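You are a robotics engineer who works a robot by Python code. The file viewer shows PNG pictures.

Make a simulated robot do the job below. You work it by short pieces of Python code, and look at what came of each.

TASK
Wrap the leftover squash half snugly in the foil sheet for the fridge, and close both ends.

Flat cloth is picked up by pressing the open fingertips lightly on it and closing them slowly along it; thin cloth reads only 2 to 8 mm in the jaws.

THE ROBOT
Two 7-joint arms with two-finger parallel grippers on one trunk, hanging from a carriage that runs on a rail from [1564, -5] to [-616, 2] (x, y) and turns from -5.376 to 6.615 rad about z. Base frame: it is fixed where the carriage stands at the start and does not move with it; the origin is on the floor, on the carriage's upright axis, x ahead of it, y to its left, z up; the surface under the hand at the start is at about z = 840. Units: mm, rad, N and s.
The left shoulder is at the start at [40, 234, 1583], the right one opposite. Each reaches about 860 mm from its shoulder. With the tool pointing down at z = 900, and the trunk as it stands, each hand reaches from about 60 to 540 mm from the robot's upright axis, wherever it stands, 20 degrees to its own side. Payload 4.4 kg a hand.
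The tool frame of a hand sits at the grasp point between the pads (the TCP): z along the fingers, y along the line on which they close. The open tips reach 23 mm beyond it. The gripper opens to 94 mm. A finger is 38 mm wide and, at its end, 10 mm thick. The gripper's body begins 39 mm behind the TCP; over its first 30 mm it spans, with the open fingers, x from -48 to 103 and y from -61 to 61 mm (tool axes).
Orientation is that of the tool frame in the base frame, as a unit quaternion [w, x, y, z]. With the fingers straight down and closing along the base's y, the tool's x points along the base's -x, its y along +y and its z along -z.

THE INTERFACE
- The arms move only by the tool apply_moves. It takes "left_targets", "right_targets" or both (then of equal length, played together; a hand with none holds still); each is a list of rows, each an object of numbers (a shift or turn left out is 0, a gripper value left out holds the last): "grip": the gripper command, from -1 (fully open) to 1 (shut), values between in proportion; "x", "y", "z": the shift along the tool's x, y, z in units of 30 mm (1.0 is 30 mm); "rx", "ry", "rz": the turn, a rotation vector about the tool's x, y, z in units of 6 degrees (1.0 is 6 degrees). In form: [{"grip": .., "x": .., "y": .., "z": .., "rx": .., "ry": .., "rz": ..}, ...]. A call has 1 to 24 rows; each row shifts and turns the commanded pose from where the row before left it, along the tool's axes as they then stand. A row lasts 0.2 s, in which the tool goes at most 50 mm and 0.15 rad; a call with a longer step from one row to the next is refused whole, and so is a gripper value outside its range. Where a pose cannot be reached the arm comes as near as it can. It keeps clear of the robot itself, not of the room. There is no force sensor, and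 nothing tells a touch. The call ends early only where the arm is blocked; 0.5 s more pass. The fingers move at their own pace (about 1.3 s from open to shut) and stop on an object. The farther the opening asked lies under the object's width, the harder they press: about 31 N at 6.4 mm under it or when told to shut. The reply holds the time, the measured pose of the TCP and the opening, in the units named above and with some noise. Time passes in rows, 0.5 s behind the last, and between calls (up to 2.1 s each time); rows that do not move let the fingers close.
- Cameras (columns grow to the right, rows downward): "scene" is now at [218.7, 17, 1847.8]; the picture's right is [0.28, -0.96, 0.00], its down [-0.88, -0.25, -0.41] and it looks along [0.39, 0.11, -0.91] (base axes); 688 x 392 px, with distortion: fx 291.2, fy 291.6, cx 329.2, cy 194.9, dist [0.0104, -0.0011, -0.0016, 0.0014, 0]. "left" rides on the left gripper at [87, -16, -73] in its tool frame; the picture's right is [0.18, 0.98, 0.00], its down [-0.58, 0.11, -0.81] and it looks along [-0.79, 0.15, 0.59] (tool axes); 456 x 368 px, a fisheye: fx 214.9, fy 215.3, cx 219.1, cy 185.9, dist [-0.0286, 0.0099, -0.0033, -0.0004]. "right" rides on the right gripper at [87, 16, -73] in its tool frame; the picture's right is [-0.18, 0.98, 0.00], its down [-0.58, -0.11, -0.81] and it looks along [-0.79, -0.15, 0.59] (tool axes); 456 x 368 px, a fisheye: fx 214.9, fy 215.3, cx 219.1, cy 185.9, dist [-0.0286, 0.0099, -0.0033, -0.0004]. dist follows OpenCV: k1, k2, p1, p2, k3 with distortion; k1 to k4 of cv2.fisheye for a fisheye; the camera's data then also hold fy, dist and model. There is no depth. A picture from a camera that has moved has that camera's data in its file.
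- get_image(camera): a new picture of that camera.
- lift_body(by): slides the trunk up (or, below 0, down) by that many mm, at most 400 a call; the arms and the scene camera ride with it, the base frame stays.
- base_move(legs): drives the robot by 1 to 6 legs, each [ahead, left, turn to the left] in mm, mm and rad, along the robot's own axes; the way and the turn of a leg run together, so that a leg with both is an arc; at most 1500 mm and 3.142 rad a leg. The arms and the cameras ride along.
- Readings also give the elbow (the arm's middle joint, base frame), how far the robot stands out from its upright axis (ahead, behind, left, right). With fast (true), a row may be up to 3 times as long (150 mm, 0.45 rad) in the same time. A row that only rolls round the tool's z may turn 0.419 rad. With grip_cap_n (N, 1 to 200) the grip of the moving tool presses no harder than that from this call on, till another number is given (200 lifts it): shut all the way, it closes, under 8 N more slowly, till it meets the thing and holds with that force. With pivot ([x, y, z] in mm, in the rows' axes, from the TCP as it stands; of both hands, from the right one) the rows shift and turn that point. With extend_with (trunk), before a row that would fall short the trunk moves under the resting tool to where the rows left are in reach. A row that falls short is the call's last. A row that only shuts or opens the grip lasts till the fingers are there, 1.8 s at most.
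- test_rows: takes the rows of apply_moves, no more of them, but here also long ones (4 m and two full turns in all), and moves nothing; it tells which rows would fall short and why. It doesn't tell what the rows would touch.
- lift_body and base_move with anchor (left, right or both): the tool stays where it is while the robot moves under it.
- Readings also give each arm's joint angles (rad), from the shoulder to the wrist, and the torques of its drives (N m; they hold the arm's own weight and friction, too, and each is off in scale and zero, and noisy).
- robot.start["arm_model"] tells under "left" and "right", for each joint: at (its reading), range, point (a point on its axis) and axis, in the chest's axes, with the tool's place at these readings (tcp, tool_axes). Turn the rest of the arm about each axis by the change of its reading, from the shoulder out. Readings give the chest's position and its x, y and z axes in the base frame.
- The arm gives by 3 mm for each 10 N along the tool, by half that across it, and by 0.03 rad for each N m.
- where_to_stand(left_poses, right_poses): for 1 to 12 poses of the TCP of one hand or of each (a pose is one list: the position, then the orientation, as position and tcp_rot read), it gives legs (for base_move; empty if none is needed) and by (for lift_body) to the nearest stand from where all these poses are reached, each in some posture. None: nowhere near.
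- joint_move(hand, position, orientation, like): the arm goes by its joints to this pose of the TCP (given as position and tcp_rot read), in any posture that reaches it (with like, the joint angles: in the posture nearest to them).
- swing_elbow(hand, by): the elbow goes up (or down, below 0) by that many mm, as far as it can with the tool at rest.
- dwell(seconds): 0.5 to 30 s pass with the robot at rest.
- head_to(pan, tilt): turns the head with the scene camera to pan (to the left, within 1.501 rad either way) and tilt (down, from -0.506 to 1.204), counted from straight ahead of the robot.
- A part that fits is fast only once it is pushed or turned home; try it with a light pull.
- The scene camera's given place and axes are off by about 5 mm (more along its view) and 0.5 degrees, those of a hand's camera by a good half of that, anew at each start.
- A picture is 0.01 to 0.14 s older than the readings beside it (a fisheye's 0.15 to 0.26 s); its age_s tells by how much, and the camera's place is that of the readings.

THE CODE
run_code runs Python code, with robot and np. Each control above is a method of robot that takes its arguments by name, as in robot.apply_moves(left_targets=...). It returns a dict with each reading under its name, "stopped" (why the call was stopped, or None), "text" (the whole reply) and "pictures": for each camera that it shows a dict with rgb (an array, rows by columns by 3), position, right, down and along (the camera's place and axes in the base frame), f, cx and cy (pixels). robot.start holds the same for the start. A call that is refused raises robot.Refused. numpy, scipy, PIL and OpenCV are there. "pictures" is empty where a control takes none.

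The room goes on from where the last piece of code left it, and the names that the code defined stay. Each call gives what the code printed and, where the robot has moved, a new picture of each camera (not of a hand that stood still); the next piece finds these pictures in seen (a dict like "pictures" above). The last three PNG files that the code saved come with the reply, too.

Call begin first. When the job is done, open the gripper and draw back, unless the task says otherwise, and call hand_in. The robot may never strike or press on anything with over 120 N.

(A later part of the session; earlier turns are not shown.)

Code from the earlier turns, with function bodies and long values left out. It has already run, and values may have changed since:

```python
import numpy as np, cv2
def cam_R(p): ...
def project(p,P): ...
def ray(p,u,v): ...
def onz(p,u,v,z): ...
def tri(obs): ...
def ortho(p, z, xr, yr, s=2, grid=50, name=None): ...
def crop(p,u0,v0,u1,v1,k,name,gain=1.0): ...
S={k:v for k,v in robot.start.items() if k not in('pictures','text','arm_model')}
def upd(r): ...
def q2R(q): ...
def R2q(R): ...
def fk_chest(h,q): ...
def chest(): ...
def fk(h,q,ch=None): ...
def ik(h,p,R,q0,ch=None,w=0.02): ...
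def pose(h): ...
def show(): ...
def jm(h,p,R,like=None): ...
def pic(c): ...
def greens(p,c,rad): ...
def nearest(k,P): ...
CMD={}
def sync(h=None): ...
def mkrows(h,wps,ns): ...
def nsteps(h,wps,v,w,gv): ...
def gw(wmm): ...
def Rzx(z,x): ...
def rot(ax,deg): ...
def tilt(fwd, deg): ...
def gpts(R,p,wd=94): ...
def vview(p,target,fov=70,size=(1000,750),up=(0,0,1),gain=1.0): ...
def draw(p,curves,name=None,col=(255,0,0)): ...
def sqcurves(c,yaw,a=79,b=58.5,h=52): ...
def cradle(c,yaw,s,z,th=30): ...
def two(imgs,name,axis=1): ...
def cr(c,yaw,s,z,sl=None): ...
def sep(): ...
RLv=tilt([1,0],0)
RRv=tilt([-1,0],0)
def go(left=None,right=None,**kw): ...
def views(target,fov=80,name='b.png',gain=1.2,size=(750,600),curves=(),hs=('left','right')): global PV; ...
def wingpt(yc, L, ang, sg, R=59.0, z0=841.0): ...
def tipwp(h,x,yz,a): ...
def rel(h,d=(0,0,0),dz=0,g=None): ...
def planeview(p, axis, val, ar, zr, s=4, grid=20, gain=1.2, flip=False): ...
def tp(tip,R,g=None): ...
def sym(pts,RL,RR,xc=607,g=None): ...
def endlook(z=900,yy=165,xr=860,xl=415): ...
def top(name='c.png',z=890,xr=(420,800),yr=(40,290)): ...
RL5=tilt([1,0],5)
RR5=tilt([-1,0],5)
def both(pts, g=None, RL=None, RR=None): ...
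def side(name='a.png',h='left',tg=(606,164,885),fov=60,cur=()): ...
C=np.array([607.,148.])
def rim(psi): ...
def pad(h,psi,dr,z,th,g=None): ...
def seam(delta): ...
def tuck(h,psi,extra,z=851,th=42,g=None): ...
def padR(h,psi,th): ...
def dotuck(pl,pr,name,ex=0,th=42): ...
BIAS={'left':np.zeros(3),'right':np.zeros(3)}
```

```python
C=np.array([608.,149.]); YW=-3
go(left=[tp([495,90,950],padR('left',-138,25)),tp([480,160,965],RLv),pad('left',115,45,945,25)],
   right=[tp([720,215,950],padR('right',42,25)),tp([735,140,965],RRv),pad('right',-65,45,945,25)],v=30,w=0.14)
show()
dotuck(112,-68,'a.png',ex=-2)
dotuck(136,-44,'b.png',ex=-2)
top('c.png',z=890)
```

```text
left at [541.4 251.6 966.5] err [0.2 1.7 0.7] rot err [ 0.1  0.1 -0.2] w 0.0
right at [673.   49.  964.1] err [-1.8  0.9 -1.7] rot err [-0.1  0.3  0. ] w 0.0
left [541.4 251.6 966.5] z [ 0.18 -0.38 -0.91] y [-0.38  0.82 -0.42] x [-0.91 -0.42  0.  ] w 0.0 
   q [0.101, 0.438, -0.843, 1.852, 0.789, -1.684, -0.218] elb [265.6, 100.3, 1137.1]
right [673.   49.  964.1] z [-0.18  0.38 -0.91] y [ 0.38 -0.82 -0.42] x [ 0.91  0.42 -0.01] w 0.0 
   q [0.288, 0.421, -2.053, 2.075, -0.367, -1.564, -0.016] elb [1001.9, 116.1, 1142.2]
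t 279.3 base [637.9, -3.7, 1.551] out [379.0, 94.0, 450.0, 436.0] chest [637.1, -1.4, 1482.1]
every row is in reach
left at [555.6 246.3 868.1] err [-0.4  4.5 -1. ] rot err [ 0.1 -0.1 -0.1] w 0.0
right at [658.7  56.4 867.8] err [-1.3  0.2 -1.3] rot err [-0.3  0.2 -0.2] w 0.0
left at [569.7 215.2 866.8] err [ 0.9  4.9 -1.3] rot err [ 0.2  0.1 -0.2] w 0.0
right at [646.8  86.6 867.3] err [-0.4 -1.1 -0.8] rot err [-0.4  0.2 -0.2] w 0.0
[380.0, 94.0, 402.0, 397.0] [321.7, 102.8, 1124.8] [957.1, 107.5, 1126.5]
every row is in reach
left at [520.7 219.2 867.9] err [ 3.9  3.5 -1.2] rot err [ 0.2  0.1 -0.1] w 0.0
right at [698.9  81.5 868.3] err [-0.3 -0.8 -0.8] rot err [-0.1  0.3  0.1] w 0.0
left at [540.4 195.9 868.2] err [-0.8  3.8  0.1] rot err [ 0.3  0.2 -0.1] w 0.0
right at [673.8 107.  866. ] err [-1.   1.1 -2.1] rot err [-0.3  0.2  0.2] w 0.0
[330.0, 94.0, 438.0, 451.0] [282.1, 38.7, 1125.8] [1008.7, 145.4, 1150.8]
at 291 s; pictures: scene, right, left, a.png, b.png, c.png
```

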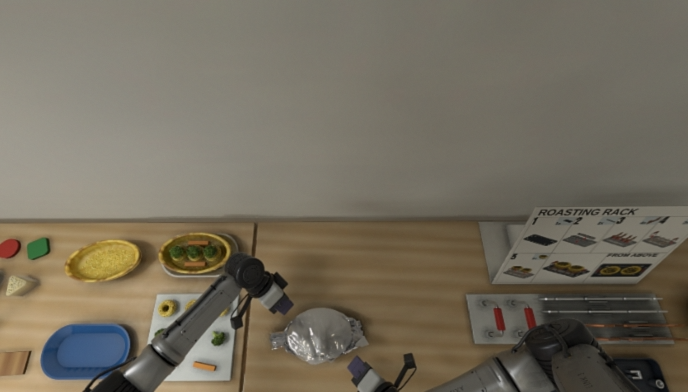

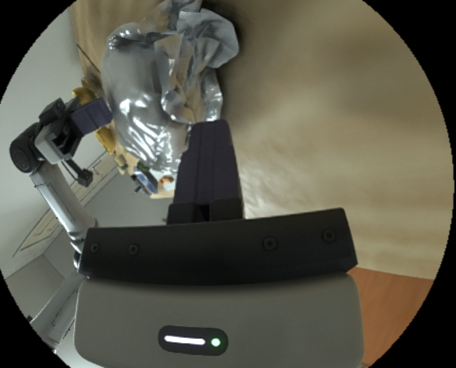

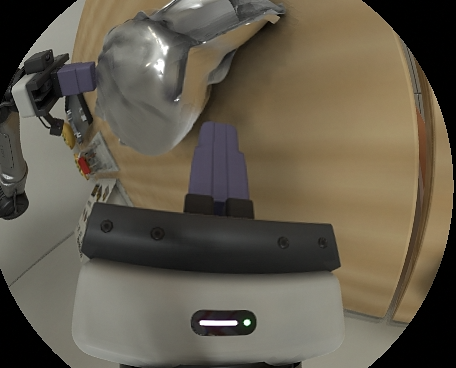

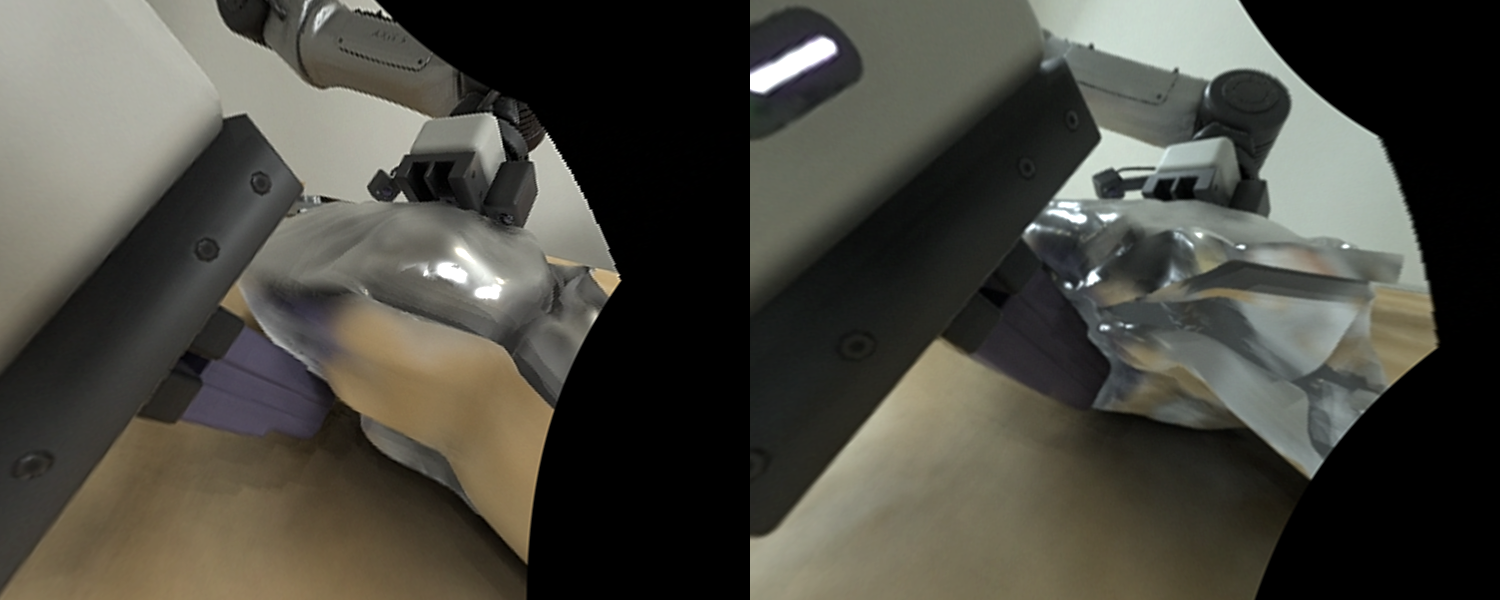

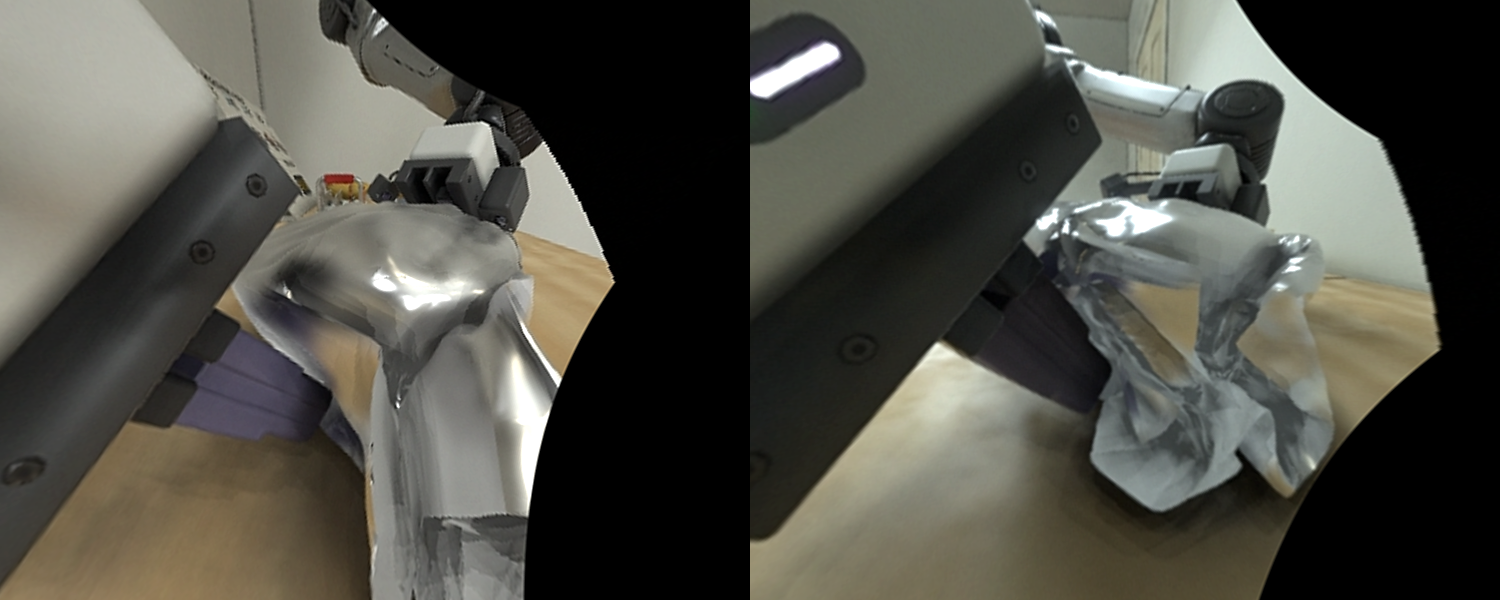

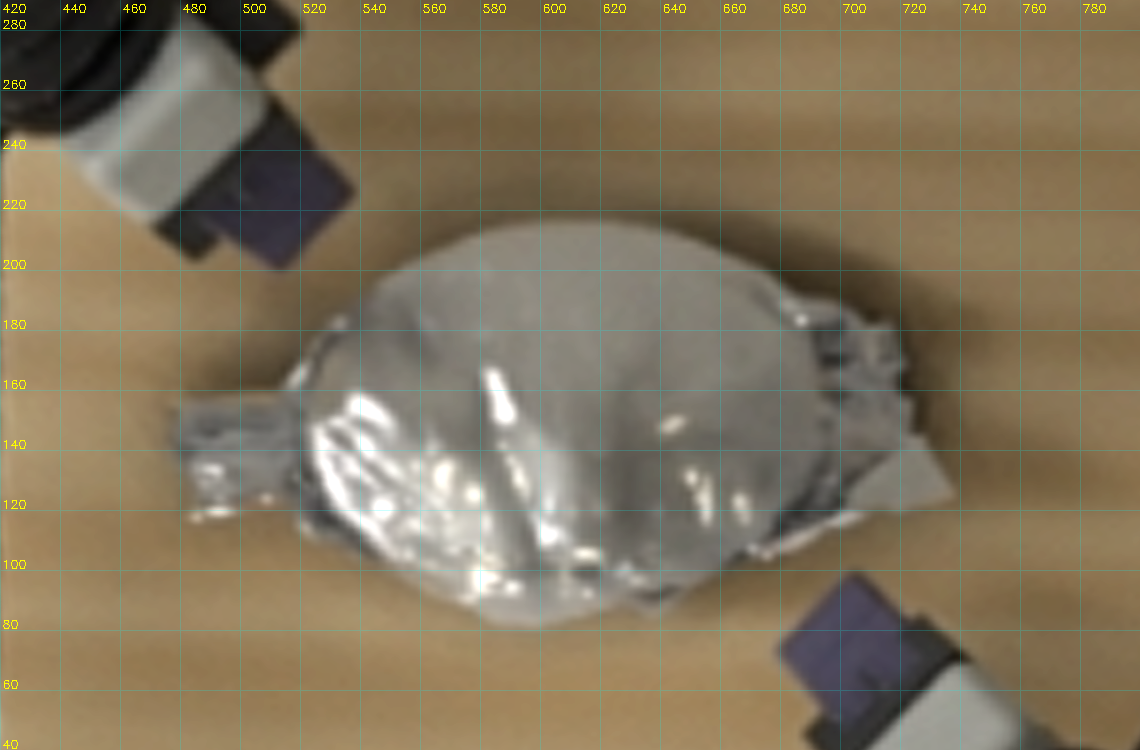

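```python
go(left=[tp([495,225,945],padR('left',136,25)),([455,145,960],tilt([1,0],15),-1),([440,143,925],tilt([1,0],25))],
   right=[tp([725,80,945],padR('right',-44,25)),([760,152,960],tilt([-1,0],15),-1),([780,152,900],tilt([-1,0],32))],v=30,w=0.14)
show()
views({'left':[520,143,870],'right':[695,152,870]},50,size=(750,700),gain=1.35)
```

```text
left at [439.8 145.6 922. ] err [-0.2  2.6 -3. ] rot err [0.1 0.2 0. ] w 93.7
right at [779.6 152.6 897.6] err [-0.4  0.6 -2.4] rot err [-0.3  0.3  0.1] w 94.1
left [439.8 145.6 922. ] z [ 0.42  0.   -0.91] y [-0.  1.  0.] x [-0.91  0.   -0.42] w 93.7 
   q [-0.271, 0.883, -0.908, 2.023, 0.565, -0.785, -0.677] elb [128.6, -4.7, 1230.1]
right [779.6 152.6 897.6] z [-0.53 -0.01 -0.85] y [ 0.   -1.    0.01] x [ 0.85 -0.   -0.53] w 94.1 
   q [0.469, 0.819, -1.85, 1.883, 0.297, -0.45, 0.019] elb [1125.6, 147.6, 1231.8]
t 293.8 base [637.9, -3.7, 1.551] out [266.0, 94.0, 590.0, 563.0] chest [636.6, -1.3, 1483.4]
at 294 s; pictures: scene, right, left, b.png
```

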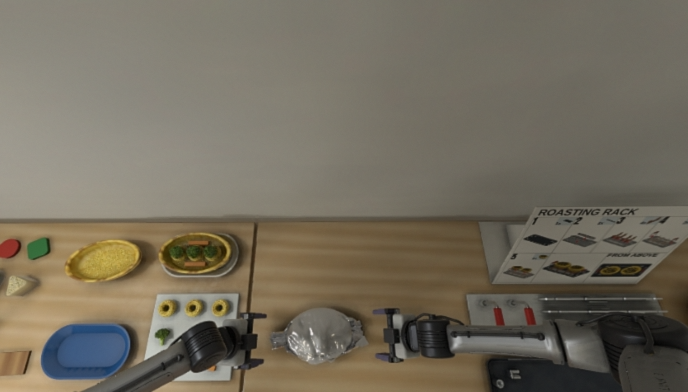

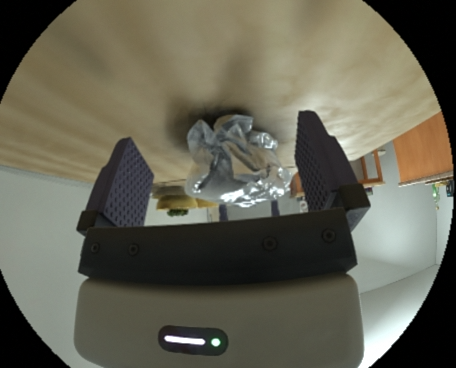

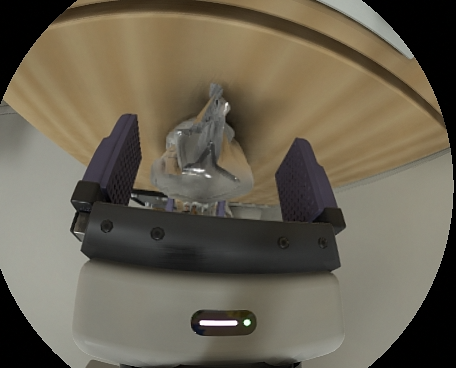

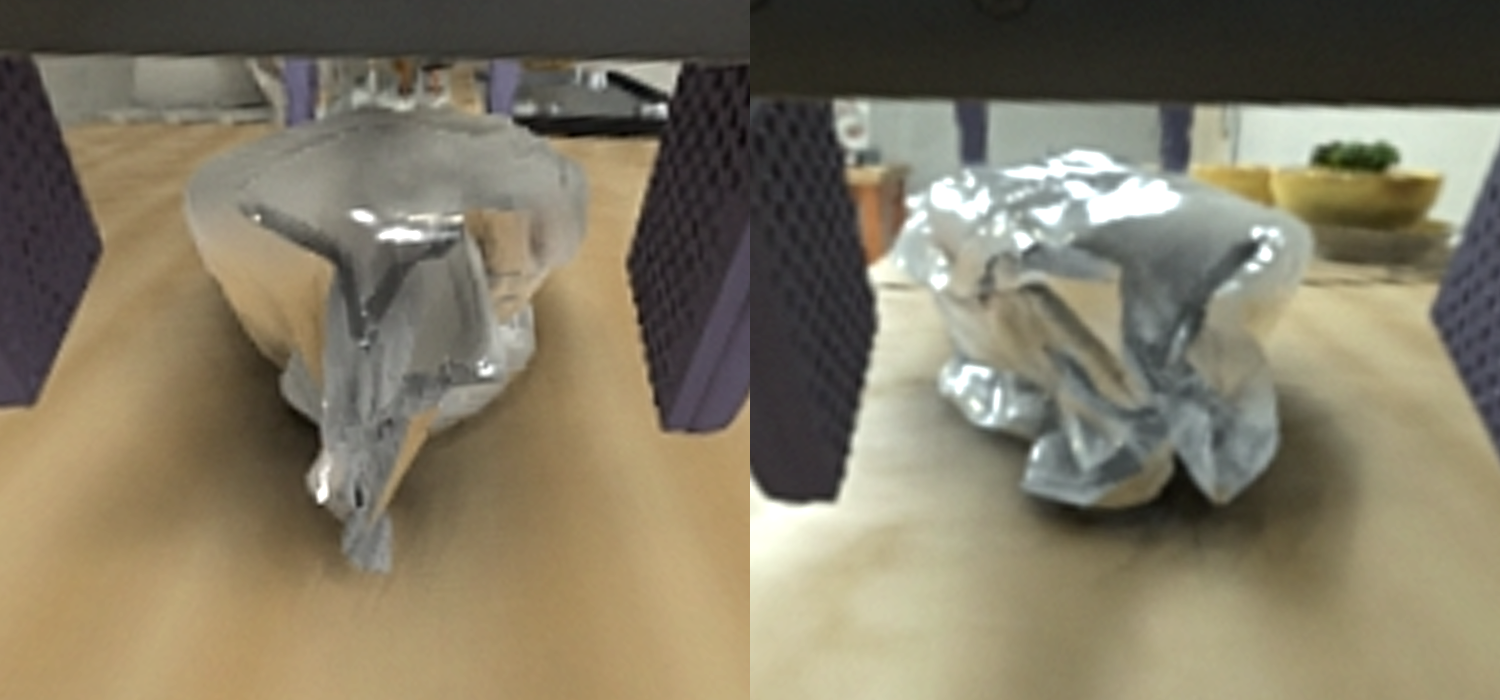

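```python
XC=608
RL15=tilt([1,0],15); RR15=tilt([-1,0],15)
B15=lambda pts: both(pts,RL=RL15,RR=RR15)
go(**B15([(125,140,152,905,None),(108,140,152,860,None),(102,140,152,848,None)]),v=12)
views({'left':[510,143,865],'right':[705,152,865]},100,name='a.png')
go(**B15([(98,141,152,848,45),(94,142,152,848,10)]),v=3,gv=0.12)
go(left=[rel('left',g=1)],right=[rel('right',g=1)])
views({'left':[510,143,865],'right':[705,152,865]},80)
top('c.png',z=890)
```

```text
left at [501.7 141.9 870.2] err [ 1.7  1.9 -0. ] rot err [ 0.3  0.2 -0.2] w 93.7
right at [715.3 153.1 869.4] err [-0.7  1.1 -0.8] rot err [0.  0.3 0. ] w 94.1
left at [508.5 144.4 869.8] err [ 0.5  2.4 -0.4] rot err [-0.1  0.2 -0. ] w 9.6
right at [706.8 152.  868.7] err [-1.2  0.  -1.5] rot err [-0.2  0.1  0.3] w 8.8
left at [509.2 144.5 869.9] err [ 1.2  2.5 -0.3] rot err [-0.1  0.2 -0. ] w 2.4
right at [706.4 152.3 868.9] err [-1.6  0.3 -1.3] rot err [-0.1  0.1  0.2] w 2.3
at 318 s; pictures: scene, right, left, a.png, b.png, c.png
```

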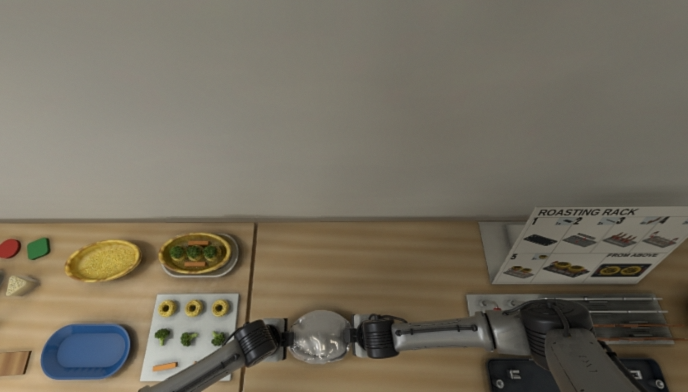

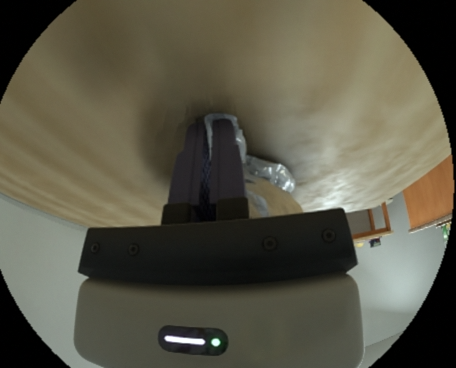

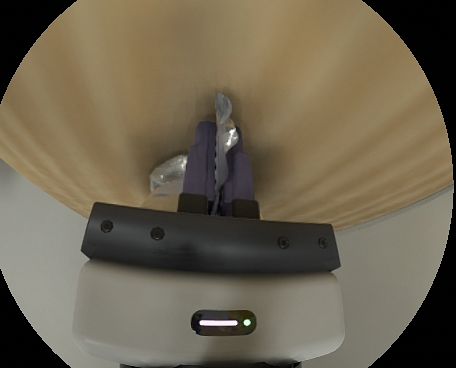

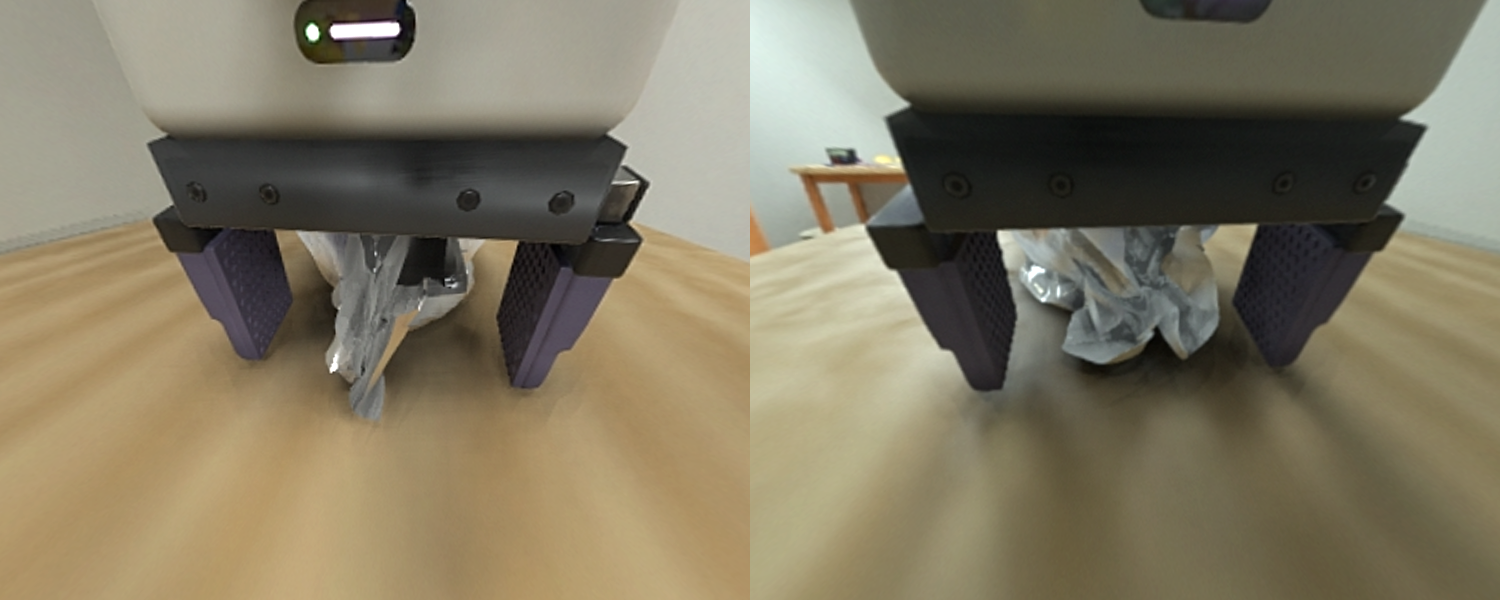

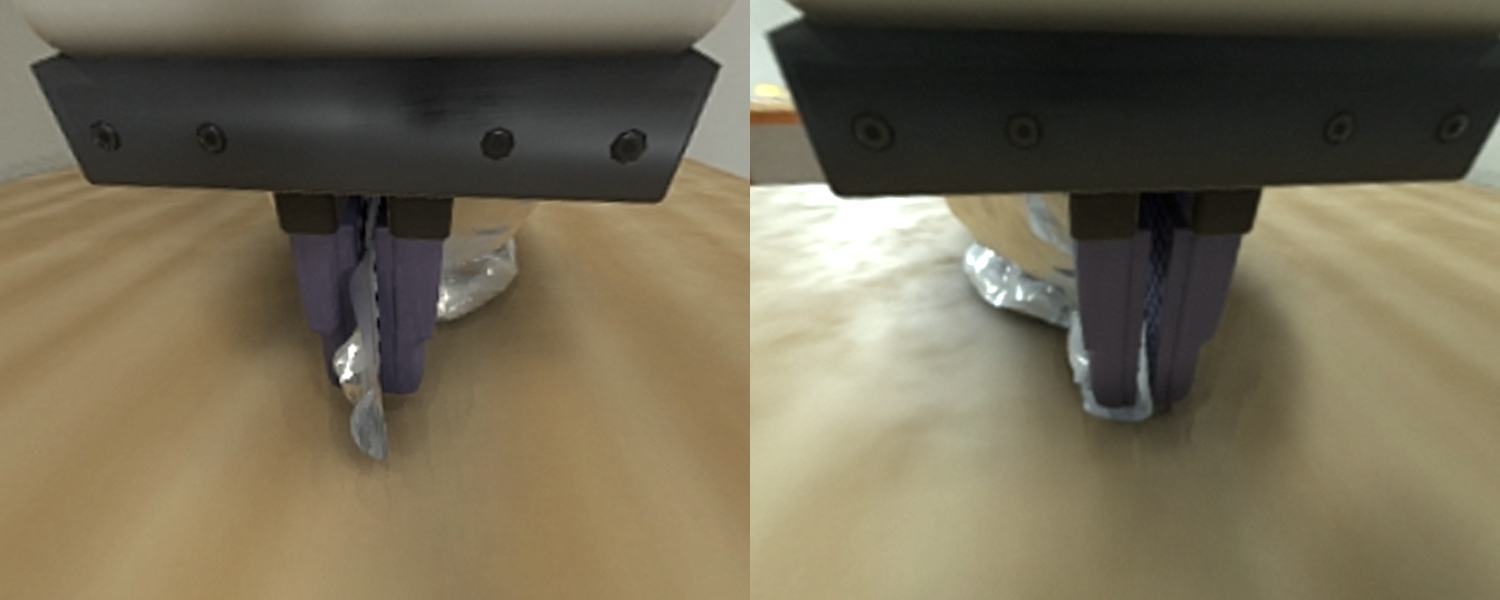

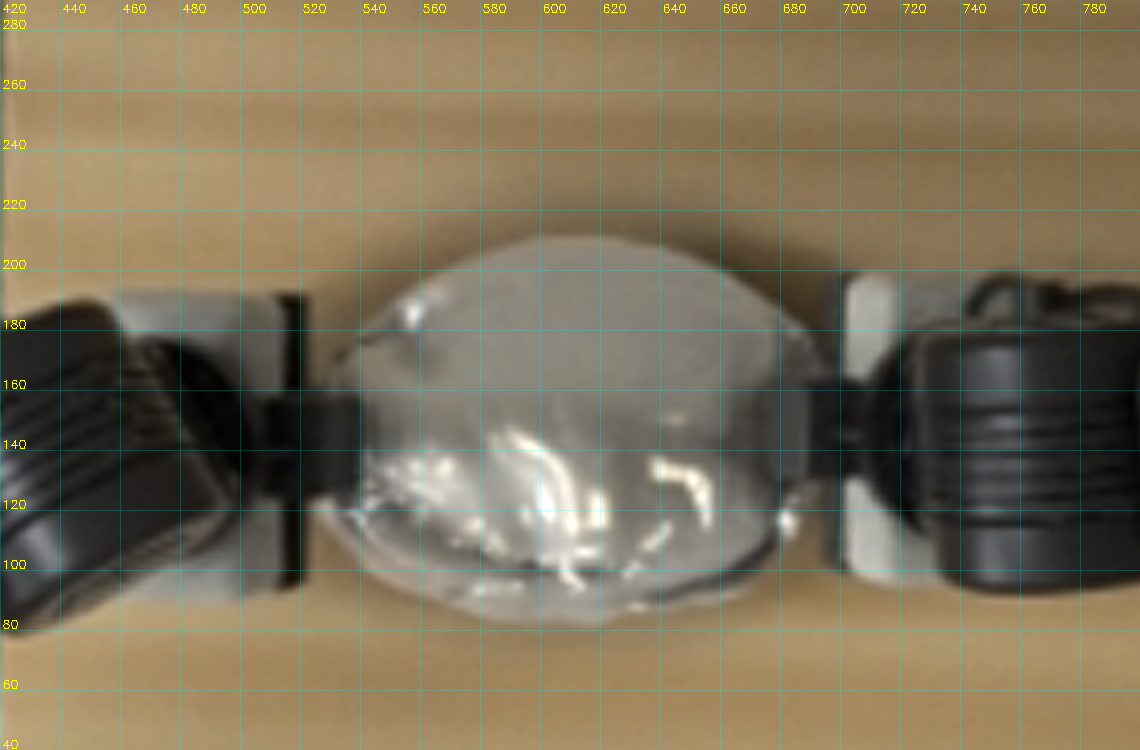

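```python
go(left=[rel('left',g=gw(12))],right=[rel('right',g=gw(10))])
go(left=[rel('left',d=(-3,0,0),dz=-25),rel('left',d=(-12,0,0),dz=-70)],right=[rel('right',d=(3,0,0),dz=-25),rel('right',d=(12,0,0),dz=-70)],v=10)
go(left=[([440,143,928],tilt([1,0],25),-1)],right=[([775,152,905],tilt([-1,0],28),-1)],v=25,w=0.14)
views({'left':[520,143,870],'right':[695,152,870]},50,size=(750,700),gain=1.35)
top('c.png',z=875)
```

```text
left at [509.5 142.8 870.1] err [ 1.5  0.8 -0.1] rot err [-0.1  0.2 -0.1] w 11.7
right at [706.4 152.3 868.9] err [-1.6  0.3 -1.3] rot err [-0.1  0.1  0.2] w 10.4
left at [478.7 143.9 937.2] err [ 0.8  1.9 -0.6] rot err [-0.1  0.2 -0. ] w 11.7
right at [738.3 151.6 935.4] err [ 0.2 -0.4 -2.4] rot err [-0.1  0.1  0.2] w 10.4
left at [439.9 146.9 928.5] err [-0.1  3.9  0.5] rot err [-0.1 -0.2 -0.1] w 94.0
right at [774.7 151.3 903.7] err [-0.3 -0.7 -1.3] rot err [-0.3  0.4  0.4] w 93.2
at 327 s; pictures: scene, right, left, b.png, c.png
```

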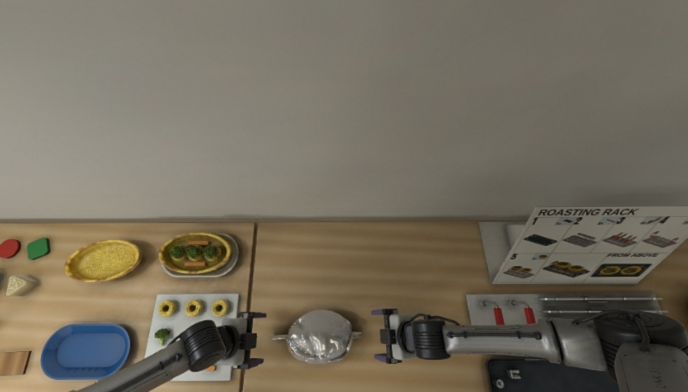

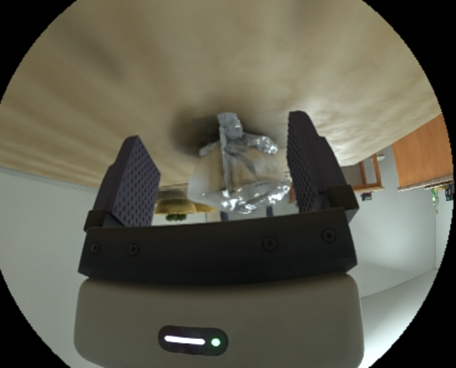

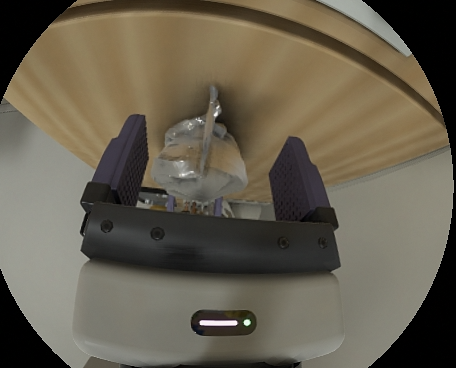

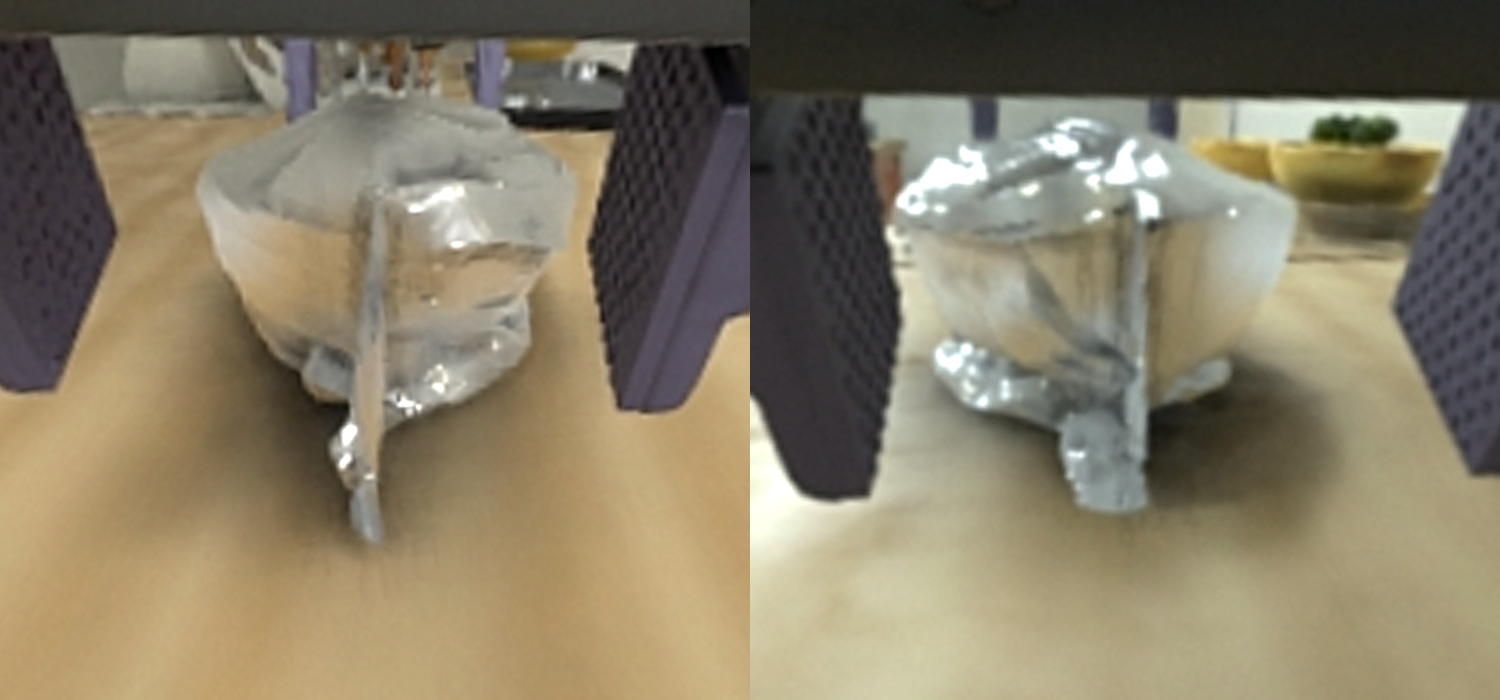

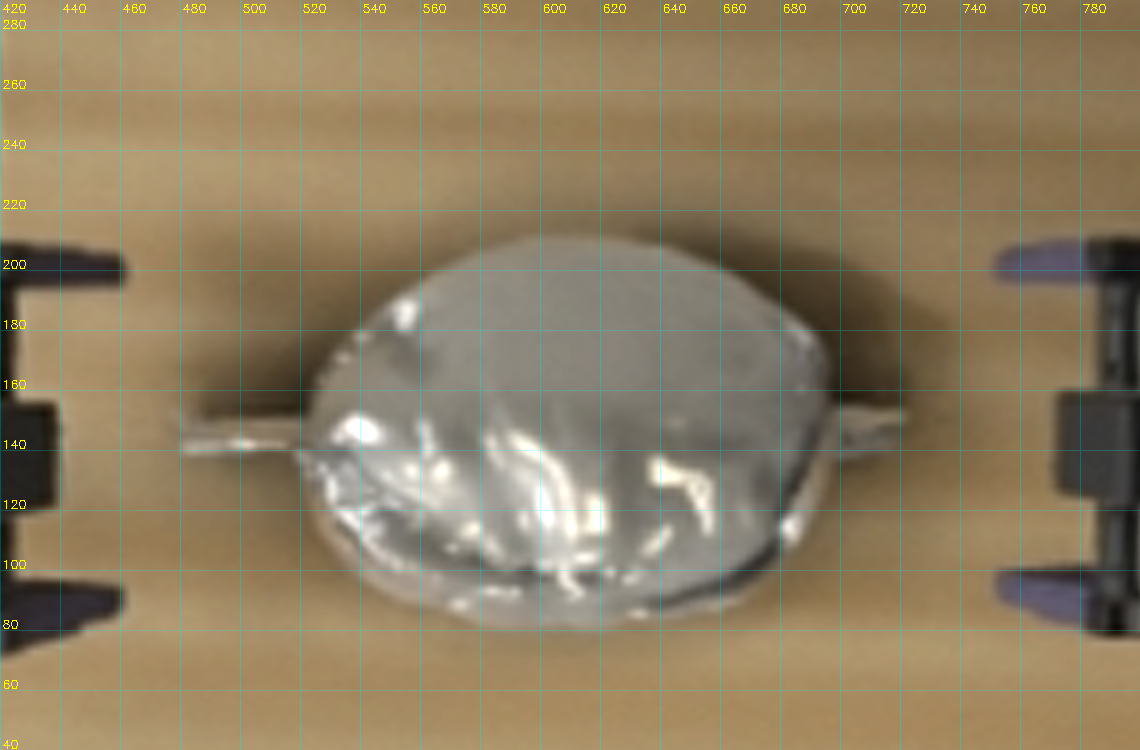

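```python
cur=sqcurves([608,148,897],2,80,60,57)
two([planeview(PV['left'],0,590,(60,240),(820,950),4),planeview(PV['right'],0,625,(60,240),(820,950),4)],'a.png')
RL18=tilt([1,0],18); RR18=tilt([-1,0],18)
B18=lambda pts: both(pts,RL=RL18,RR=RR18)
go(**B18([(120,146,150,960,14),(52,145,150,945,None)]),v=25,w=0.14)
go(**B18([(52,145,150,922,None),(52,145,150,912,None)]),v=4)
views({'left':[570,148,900],'right':[646,148,900]},90)
go(**B18([(54,145,150,935,None)]),v=10)
go(right=[([770,152,960],tilt([-1,0],25)),([800,150,905],tilt([-1,0],32),-1)],left=[tp([580,146,950],RLv),tp([608,146,940],RLv,gw(20))],v=25,w=0.14)
go(left=[tp([608,146,922],RLv),tp([608,146,915,],RLv)],v=3)
views([608,148,890],50,name='c.png',hs=('right',),size=(1000,750))
```

```text
left at [549.  147.5 966.3] err [ 0.1  2.5 -0.6] rot err [ 0.4 -0.1 -0.1] w 14.0
right at [667.3 151.5 966. ] err [ 0.2  1.5 -0.9] rot err [-0.2  0.1  0.3] w 14.2
left at [550.3 147.2 935.1] err [1.4 2.2 1.2] rot err [ 0.2 -0.2  0. ] w 13.9
right at [666.2 150.  932.7] err [-0.9  0.  -1.2] rot err [-0.1  0.1  0.2] w 14.2
left at [548.  147.  957.8] err [1.1 2.  0.9] rot err [ 0.2  0.1 -0.1] w 14.0
right at [667.9 150.7 955.7] err [-1.2  0.7 -1.2] rot err [-0.1  0.1  0.2] w 14.2
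left at [610.  149.3 962.8] err [ 2.   3.3 -0.2] rot err [ 0.3  0.1 -0. ] w 20.2
right at [798.7 150.2 902.4] err [-1.3  0.2 -2.6] rot err [-0.2 -0.1  0.3] w 93.9
left at [609.2 149.7 937.1] err [ 1.2  3.7 -0.9] rot err [ 0.3  0.1 -0. ] w 20.2
at 337 s; pictures: scene, right, left, a.png, b.png, c.png
```

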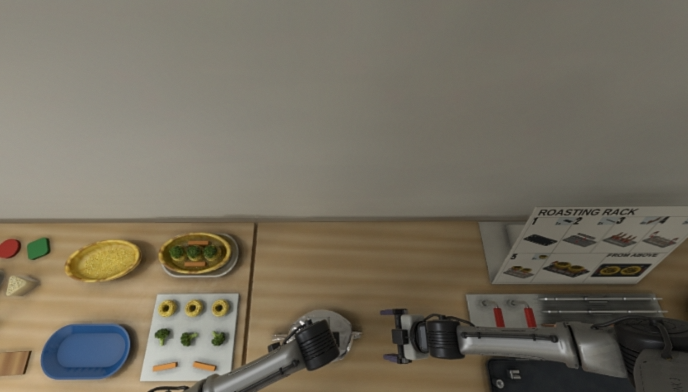

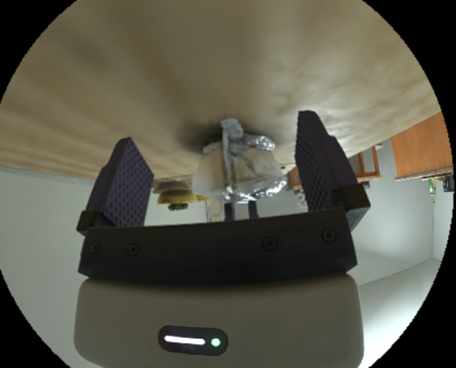

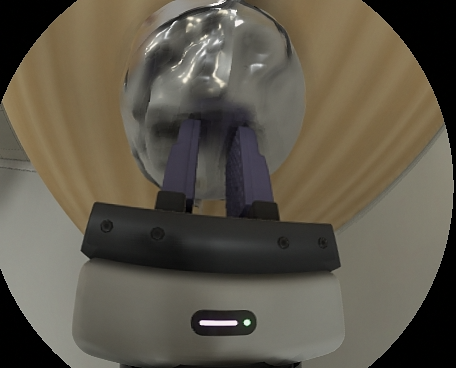

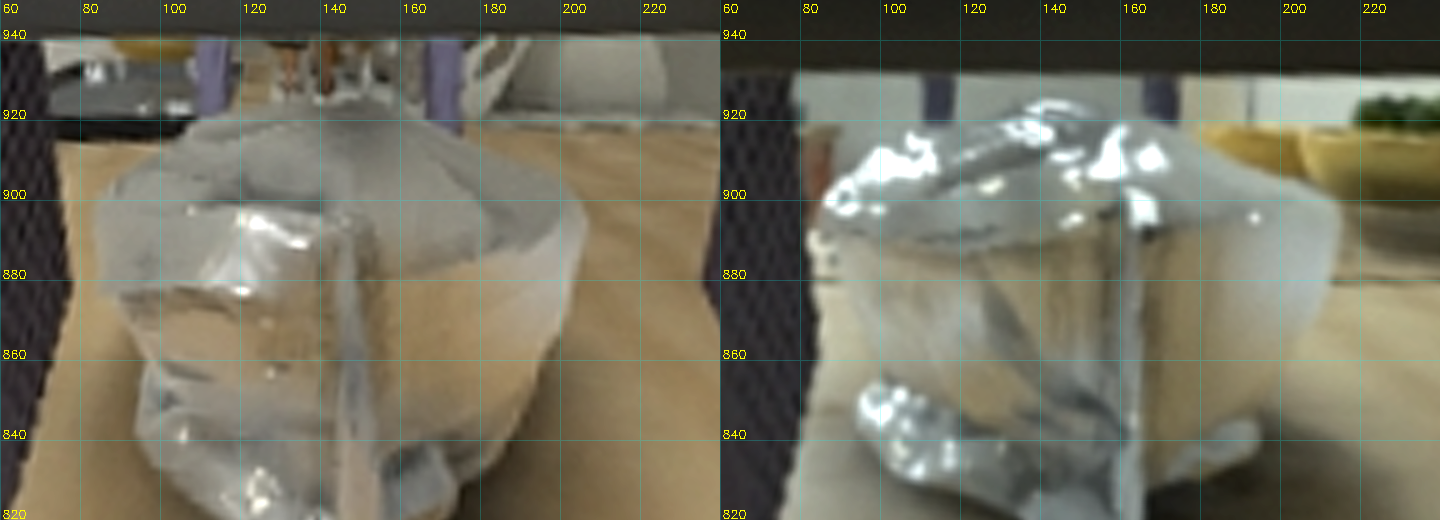

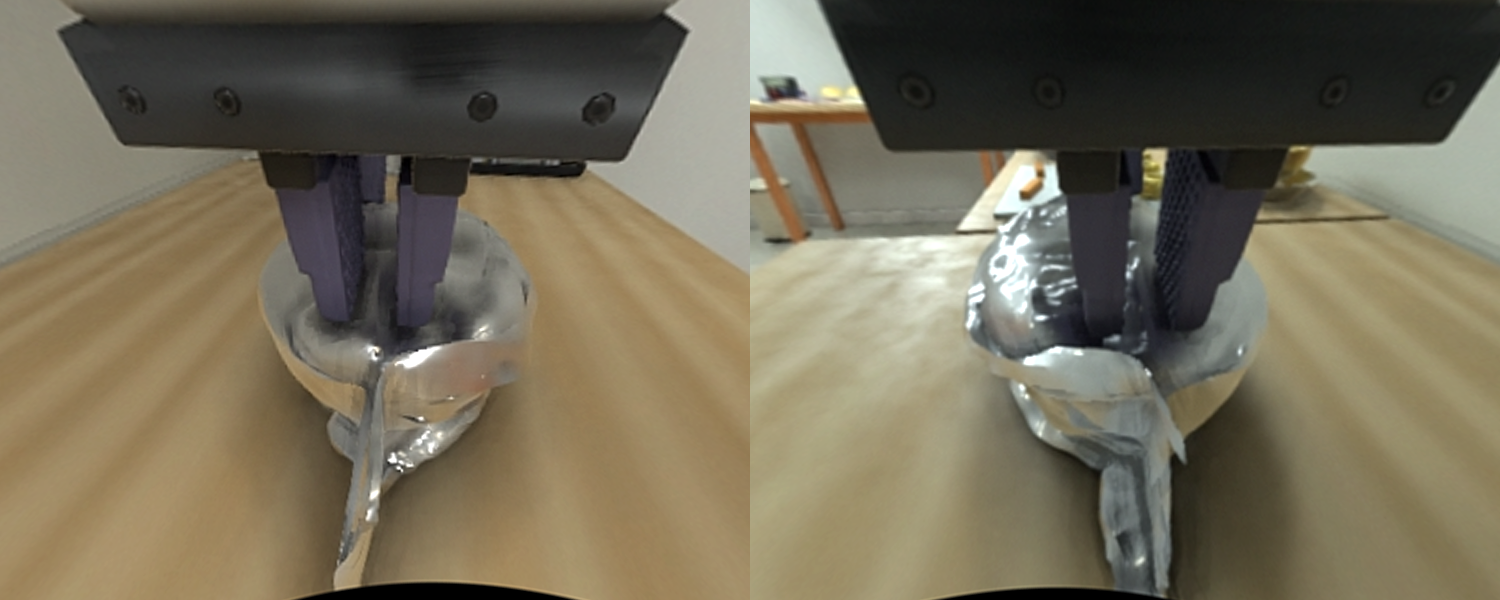

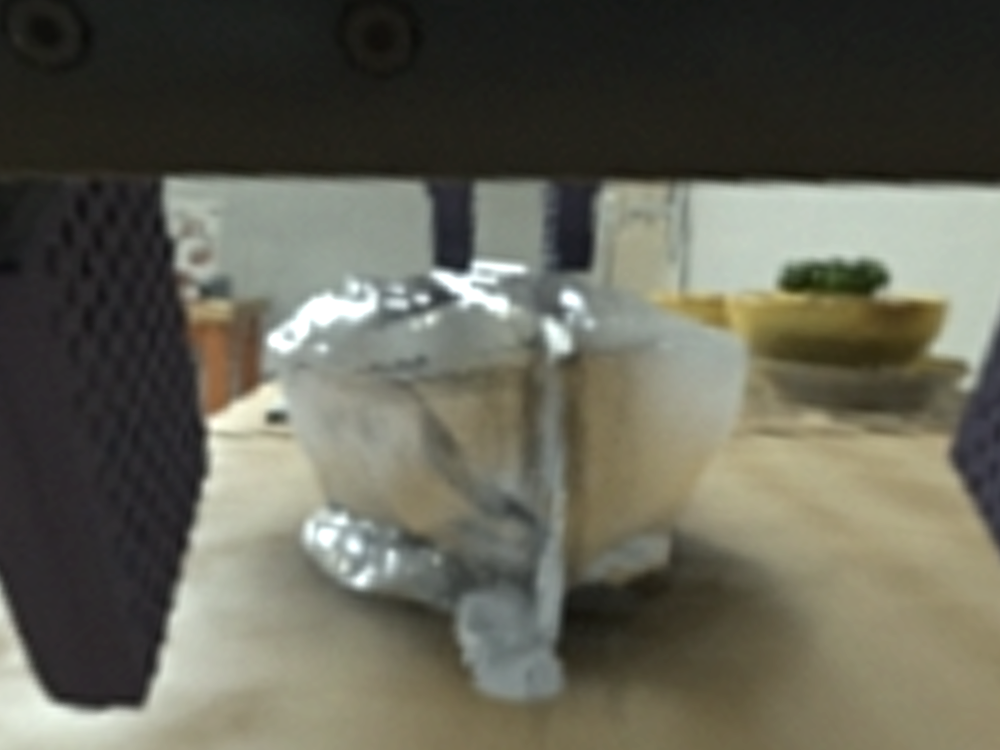

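```python
go(left=[tp([608,146,945],RLv),tp([490,143,935],RL5,gw(60))],right=[([770,150,930],tilt([-1,0],20),gw(60)),tp([725,148,925],RR5)],v=20,w=0.14)
go(**both([(110,143,147,865,None),(108,143,147,841.5,None)]),v=10)
views({'left':[510,143,860],'right':[705,150,860]},90,name='a.png')
go(**both([(106,143,151,841.5,10)]),v=3,gv=0.12)
go(left=[rel('left',g=1)],right=[rel('right',g=1)])
views({'left':[510,143,860],'right':[705,150,860]},80)
```

```text
left at [489.2 147.1 961.3] err [1.2 4.1 3.4] rot err [-0.2  0.3  0.1] w 60.2
right at [724.8 149.2 947.9] err [-2.2  1.2 -0. ] rot err [-0.5  0.4  0.1] w 59.8
left at [501.5 145.3 864.4] err [ 3.5  2.3 -0. ] rot err [-0.2  0.3 -0. ] w 60.2
right at [717.3 146.5 864.4] err [-0.7 -0.5 -0. ] rot err [0.  0.2 0.1] w 59.9
left at [501.4 145.1 864.3] err [ 1.4  2.1 -0.1] rot err [-0.2  0.1 -0. ] w 10.2
right at [715.  151.  864.8] err [-1.   0.   0.4] rot err [-0.1 -0.1  0.1] w 9.7
left at [500.  145.7 865.1] err [0.  2.7 0.7] rot err [-0.2  0.1 -0. ] w 2.5
right at [714.5 151.3 864.8] err [-1.5  0.3  0.4] rot err [-0.1  0.   0. ] w 2.4
at 352 s; pictures: scene, right, left, a.png, b.png
```

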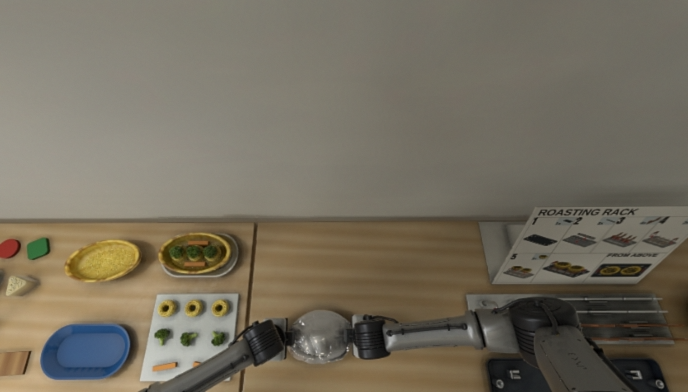

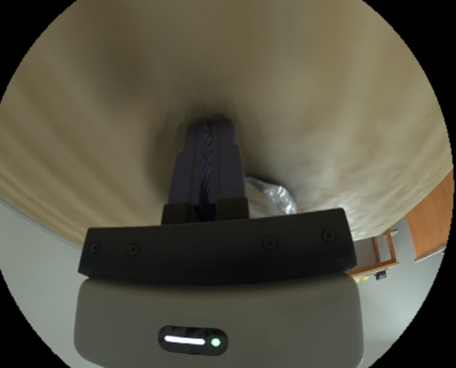

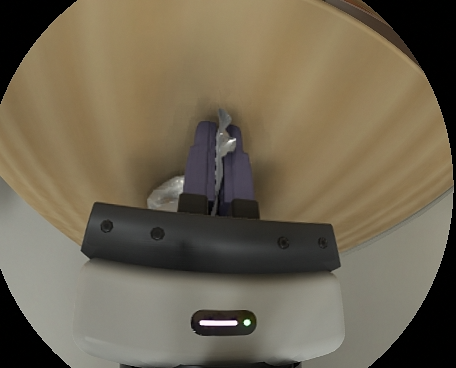

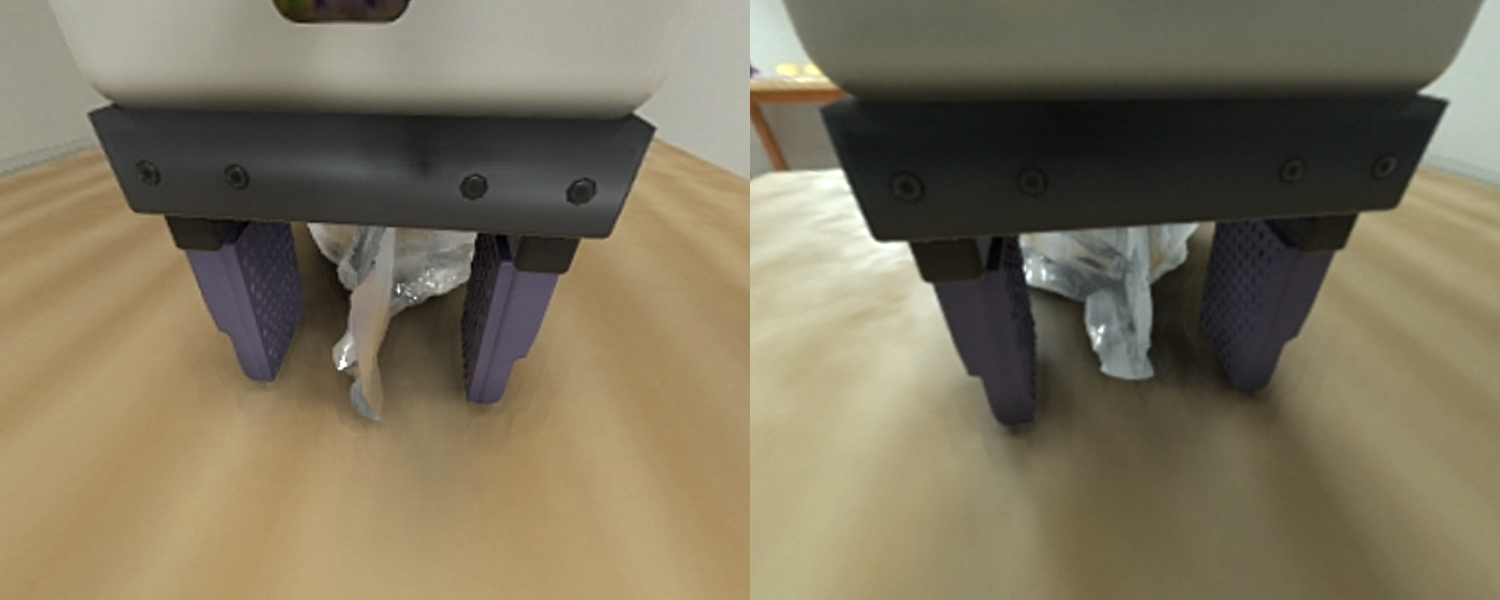

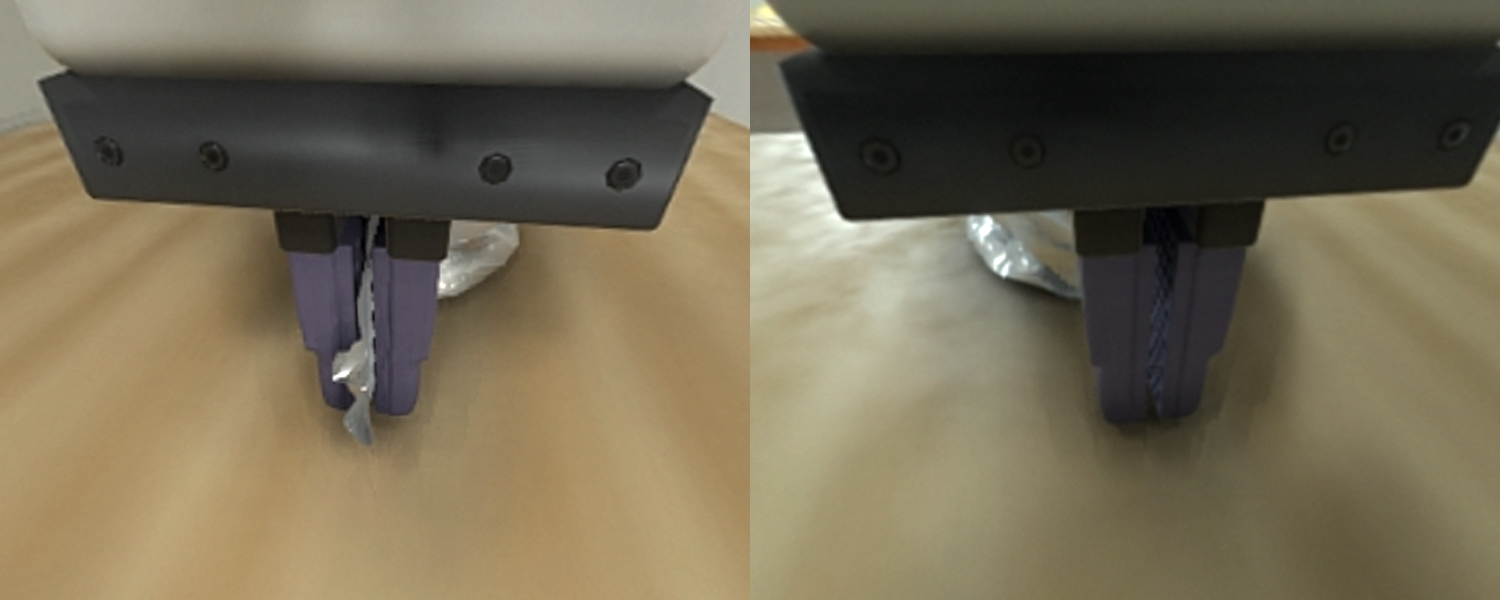

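```python
def fork(h,P0R0,deg,out,up):
    p0,R0=P0R0; piv=p0+R0@np.array([-19,0,0.])
    s=1 if h=='left' else -1
    R=rot(-R0[:,2],s*deg)@R0
    return (piv+np.array([-s*out,0,up])-R@np.array([-19,0,0.]),R)
F0={h:CMD[h] for h in CMD}
go(left=[rel('left',g=gw(6))],right=[rel('right',g=gw(6))])
wl=[fork('left',F0['left'],d,o,u) for d,o,u in((0,0,3),(20,1,5),(40,3,6),(55,5,6))]
wr=[fork('right',F0['right'],d,o,u) for d,o,u in((0,0,3),(20,1,5),(40,3,6),(55,5,6))]
print(wl[-1],wr[-1])
r=go(left=wl,right=wr,test=True)
if 'every row' in r['text']:
    go(left=wl,right=wr,v=5,w=0.08)
    views({'left':[525,140,865],'right':[690,145,865]},90)
    top('c.png',z=880); show()
```

```text
left at [500.2 145.5 865.1] err [0.2 2.5 0.7] rot err [-0.2  0.1 -0. ] w 5.2
right at [714.8 150.8 864.3] err [-1.2 -0.2 -0.1] rot err [-0.1  0.   0. ] w 6.3
(array([503.067, 127.436, 871.119]), array([[-0.571, -0.816,  0.087],
       [-0.819,  0.574, -0.   ],
       [-0.05 , -0.071, -0.996]])) (array([712.933, 135.436, 871.119]), array([[ 0.571, -0.816, -0.087],
       [-0.819, -0.574, -0.   ],
       [-0.05 ,  0.071, -0.996]]))
every row is in reach
left at [503.4 130.6 871.3] err [0.3 3.2 0.2] rot err [-0.1 -0.2 -0.2] w 5.2
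right at [712.3 134.4 870.2] err [-0.6 -1.  -0.9] rot err [0.  0.4 0.5] w 5.8
left [503.4 130.6 871.3] z [ 0.09 -0.   -1.  ] y [-0.81  0.58 -0.08] x [-0.57 -0.82 -0.05] w 5.2 
   q [-0.442, 0.396, -0.681, 1.869, 0.073, -1.225, 0.152] elb [274.3, -85.3, 1153.6]
right [712.3 134.4 870.2] z [-0.09 -0.   -1.  ] y [-0.81 -0.58  0.08] x [ 0.58 -0.81 -0.05] w 5.8 
   q [0.18, 0.517, -1.529, 1.803, 0.22, -1.206, 0.838] elb [1031.1, 92.5, 1147.4]
t 356.4 base [637.9, -3.7, 1.551] out [266.0, 166.0, 438.0, 455.0] chest [637.1, -1.5, 1482.9]
at 356 s; pictures: scene, right, left, b.png, c.png
```

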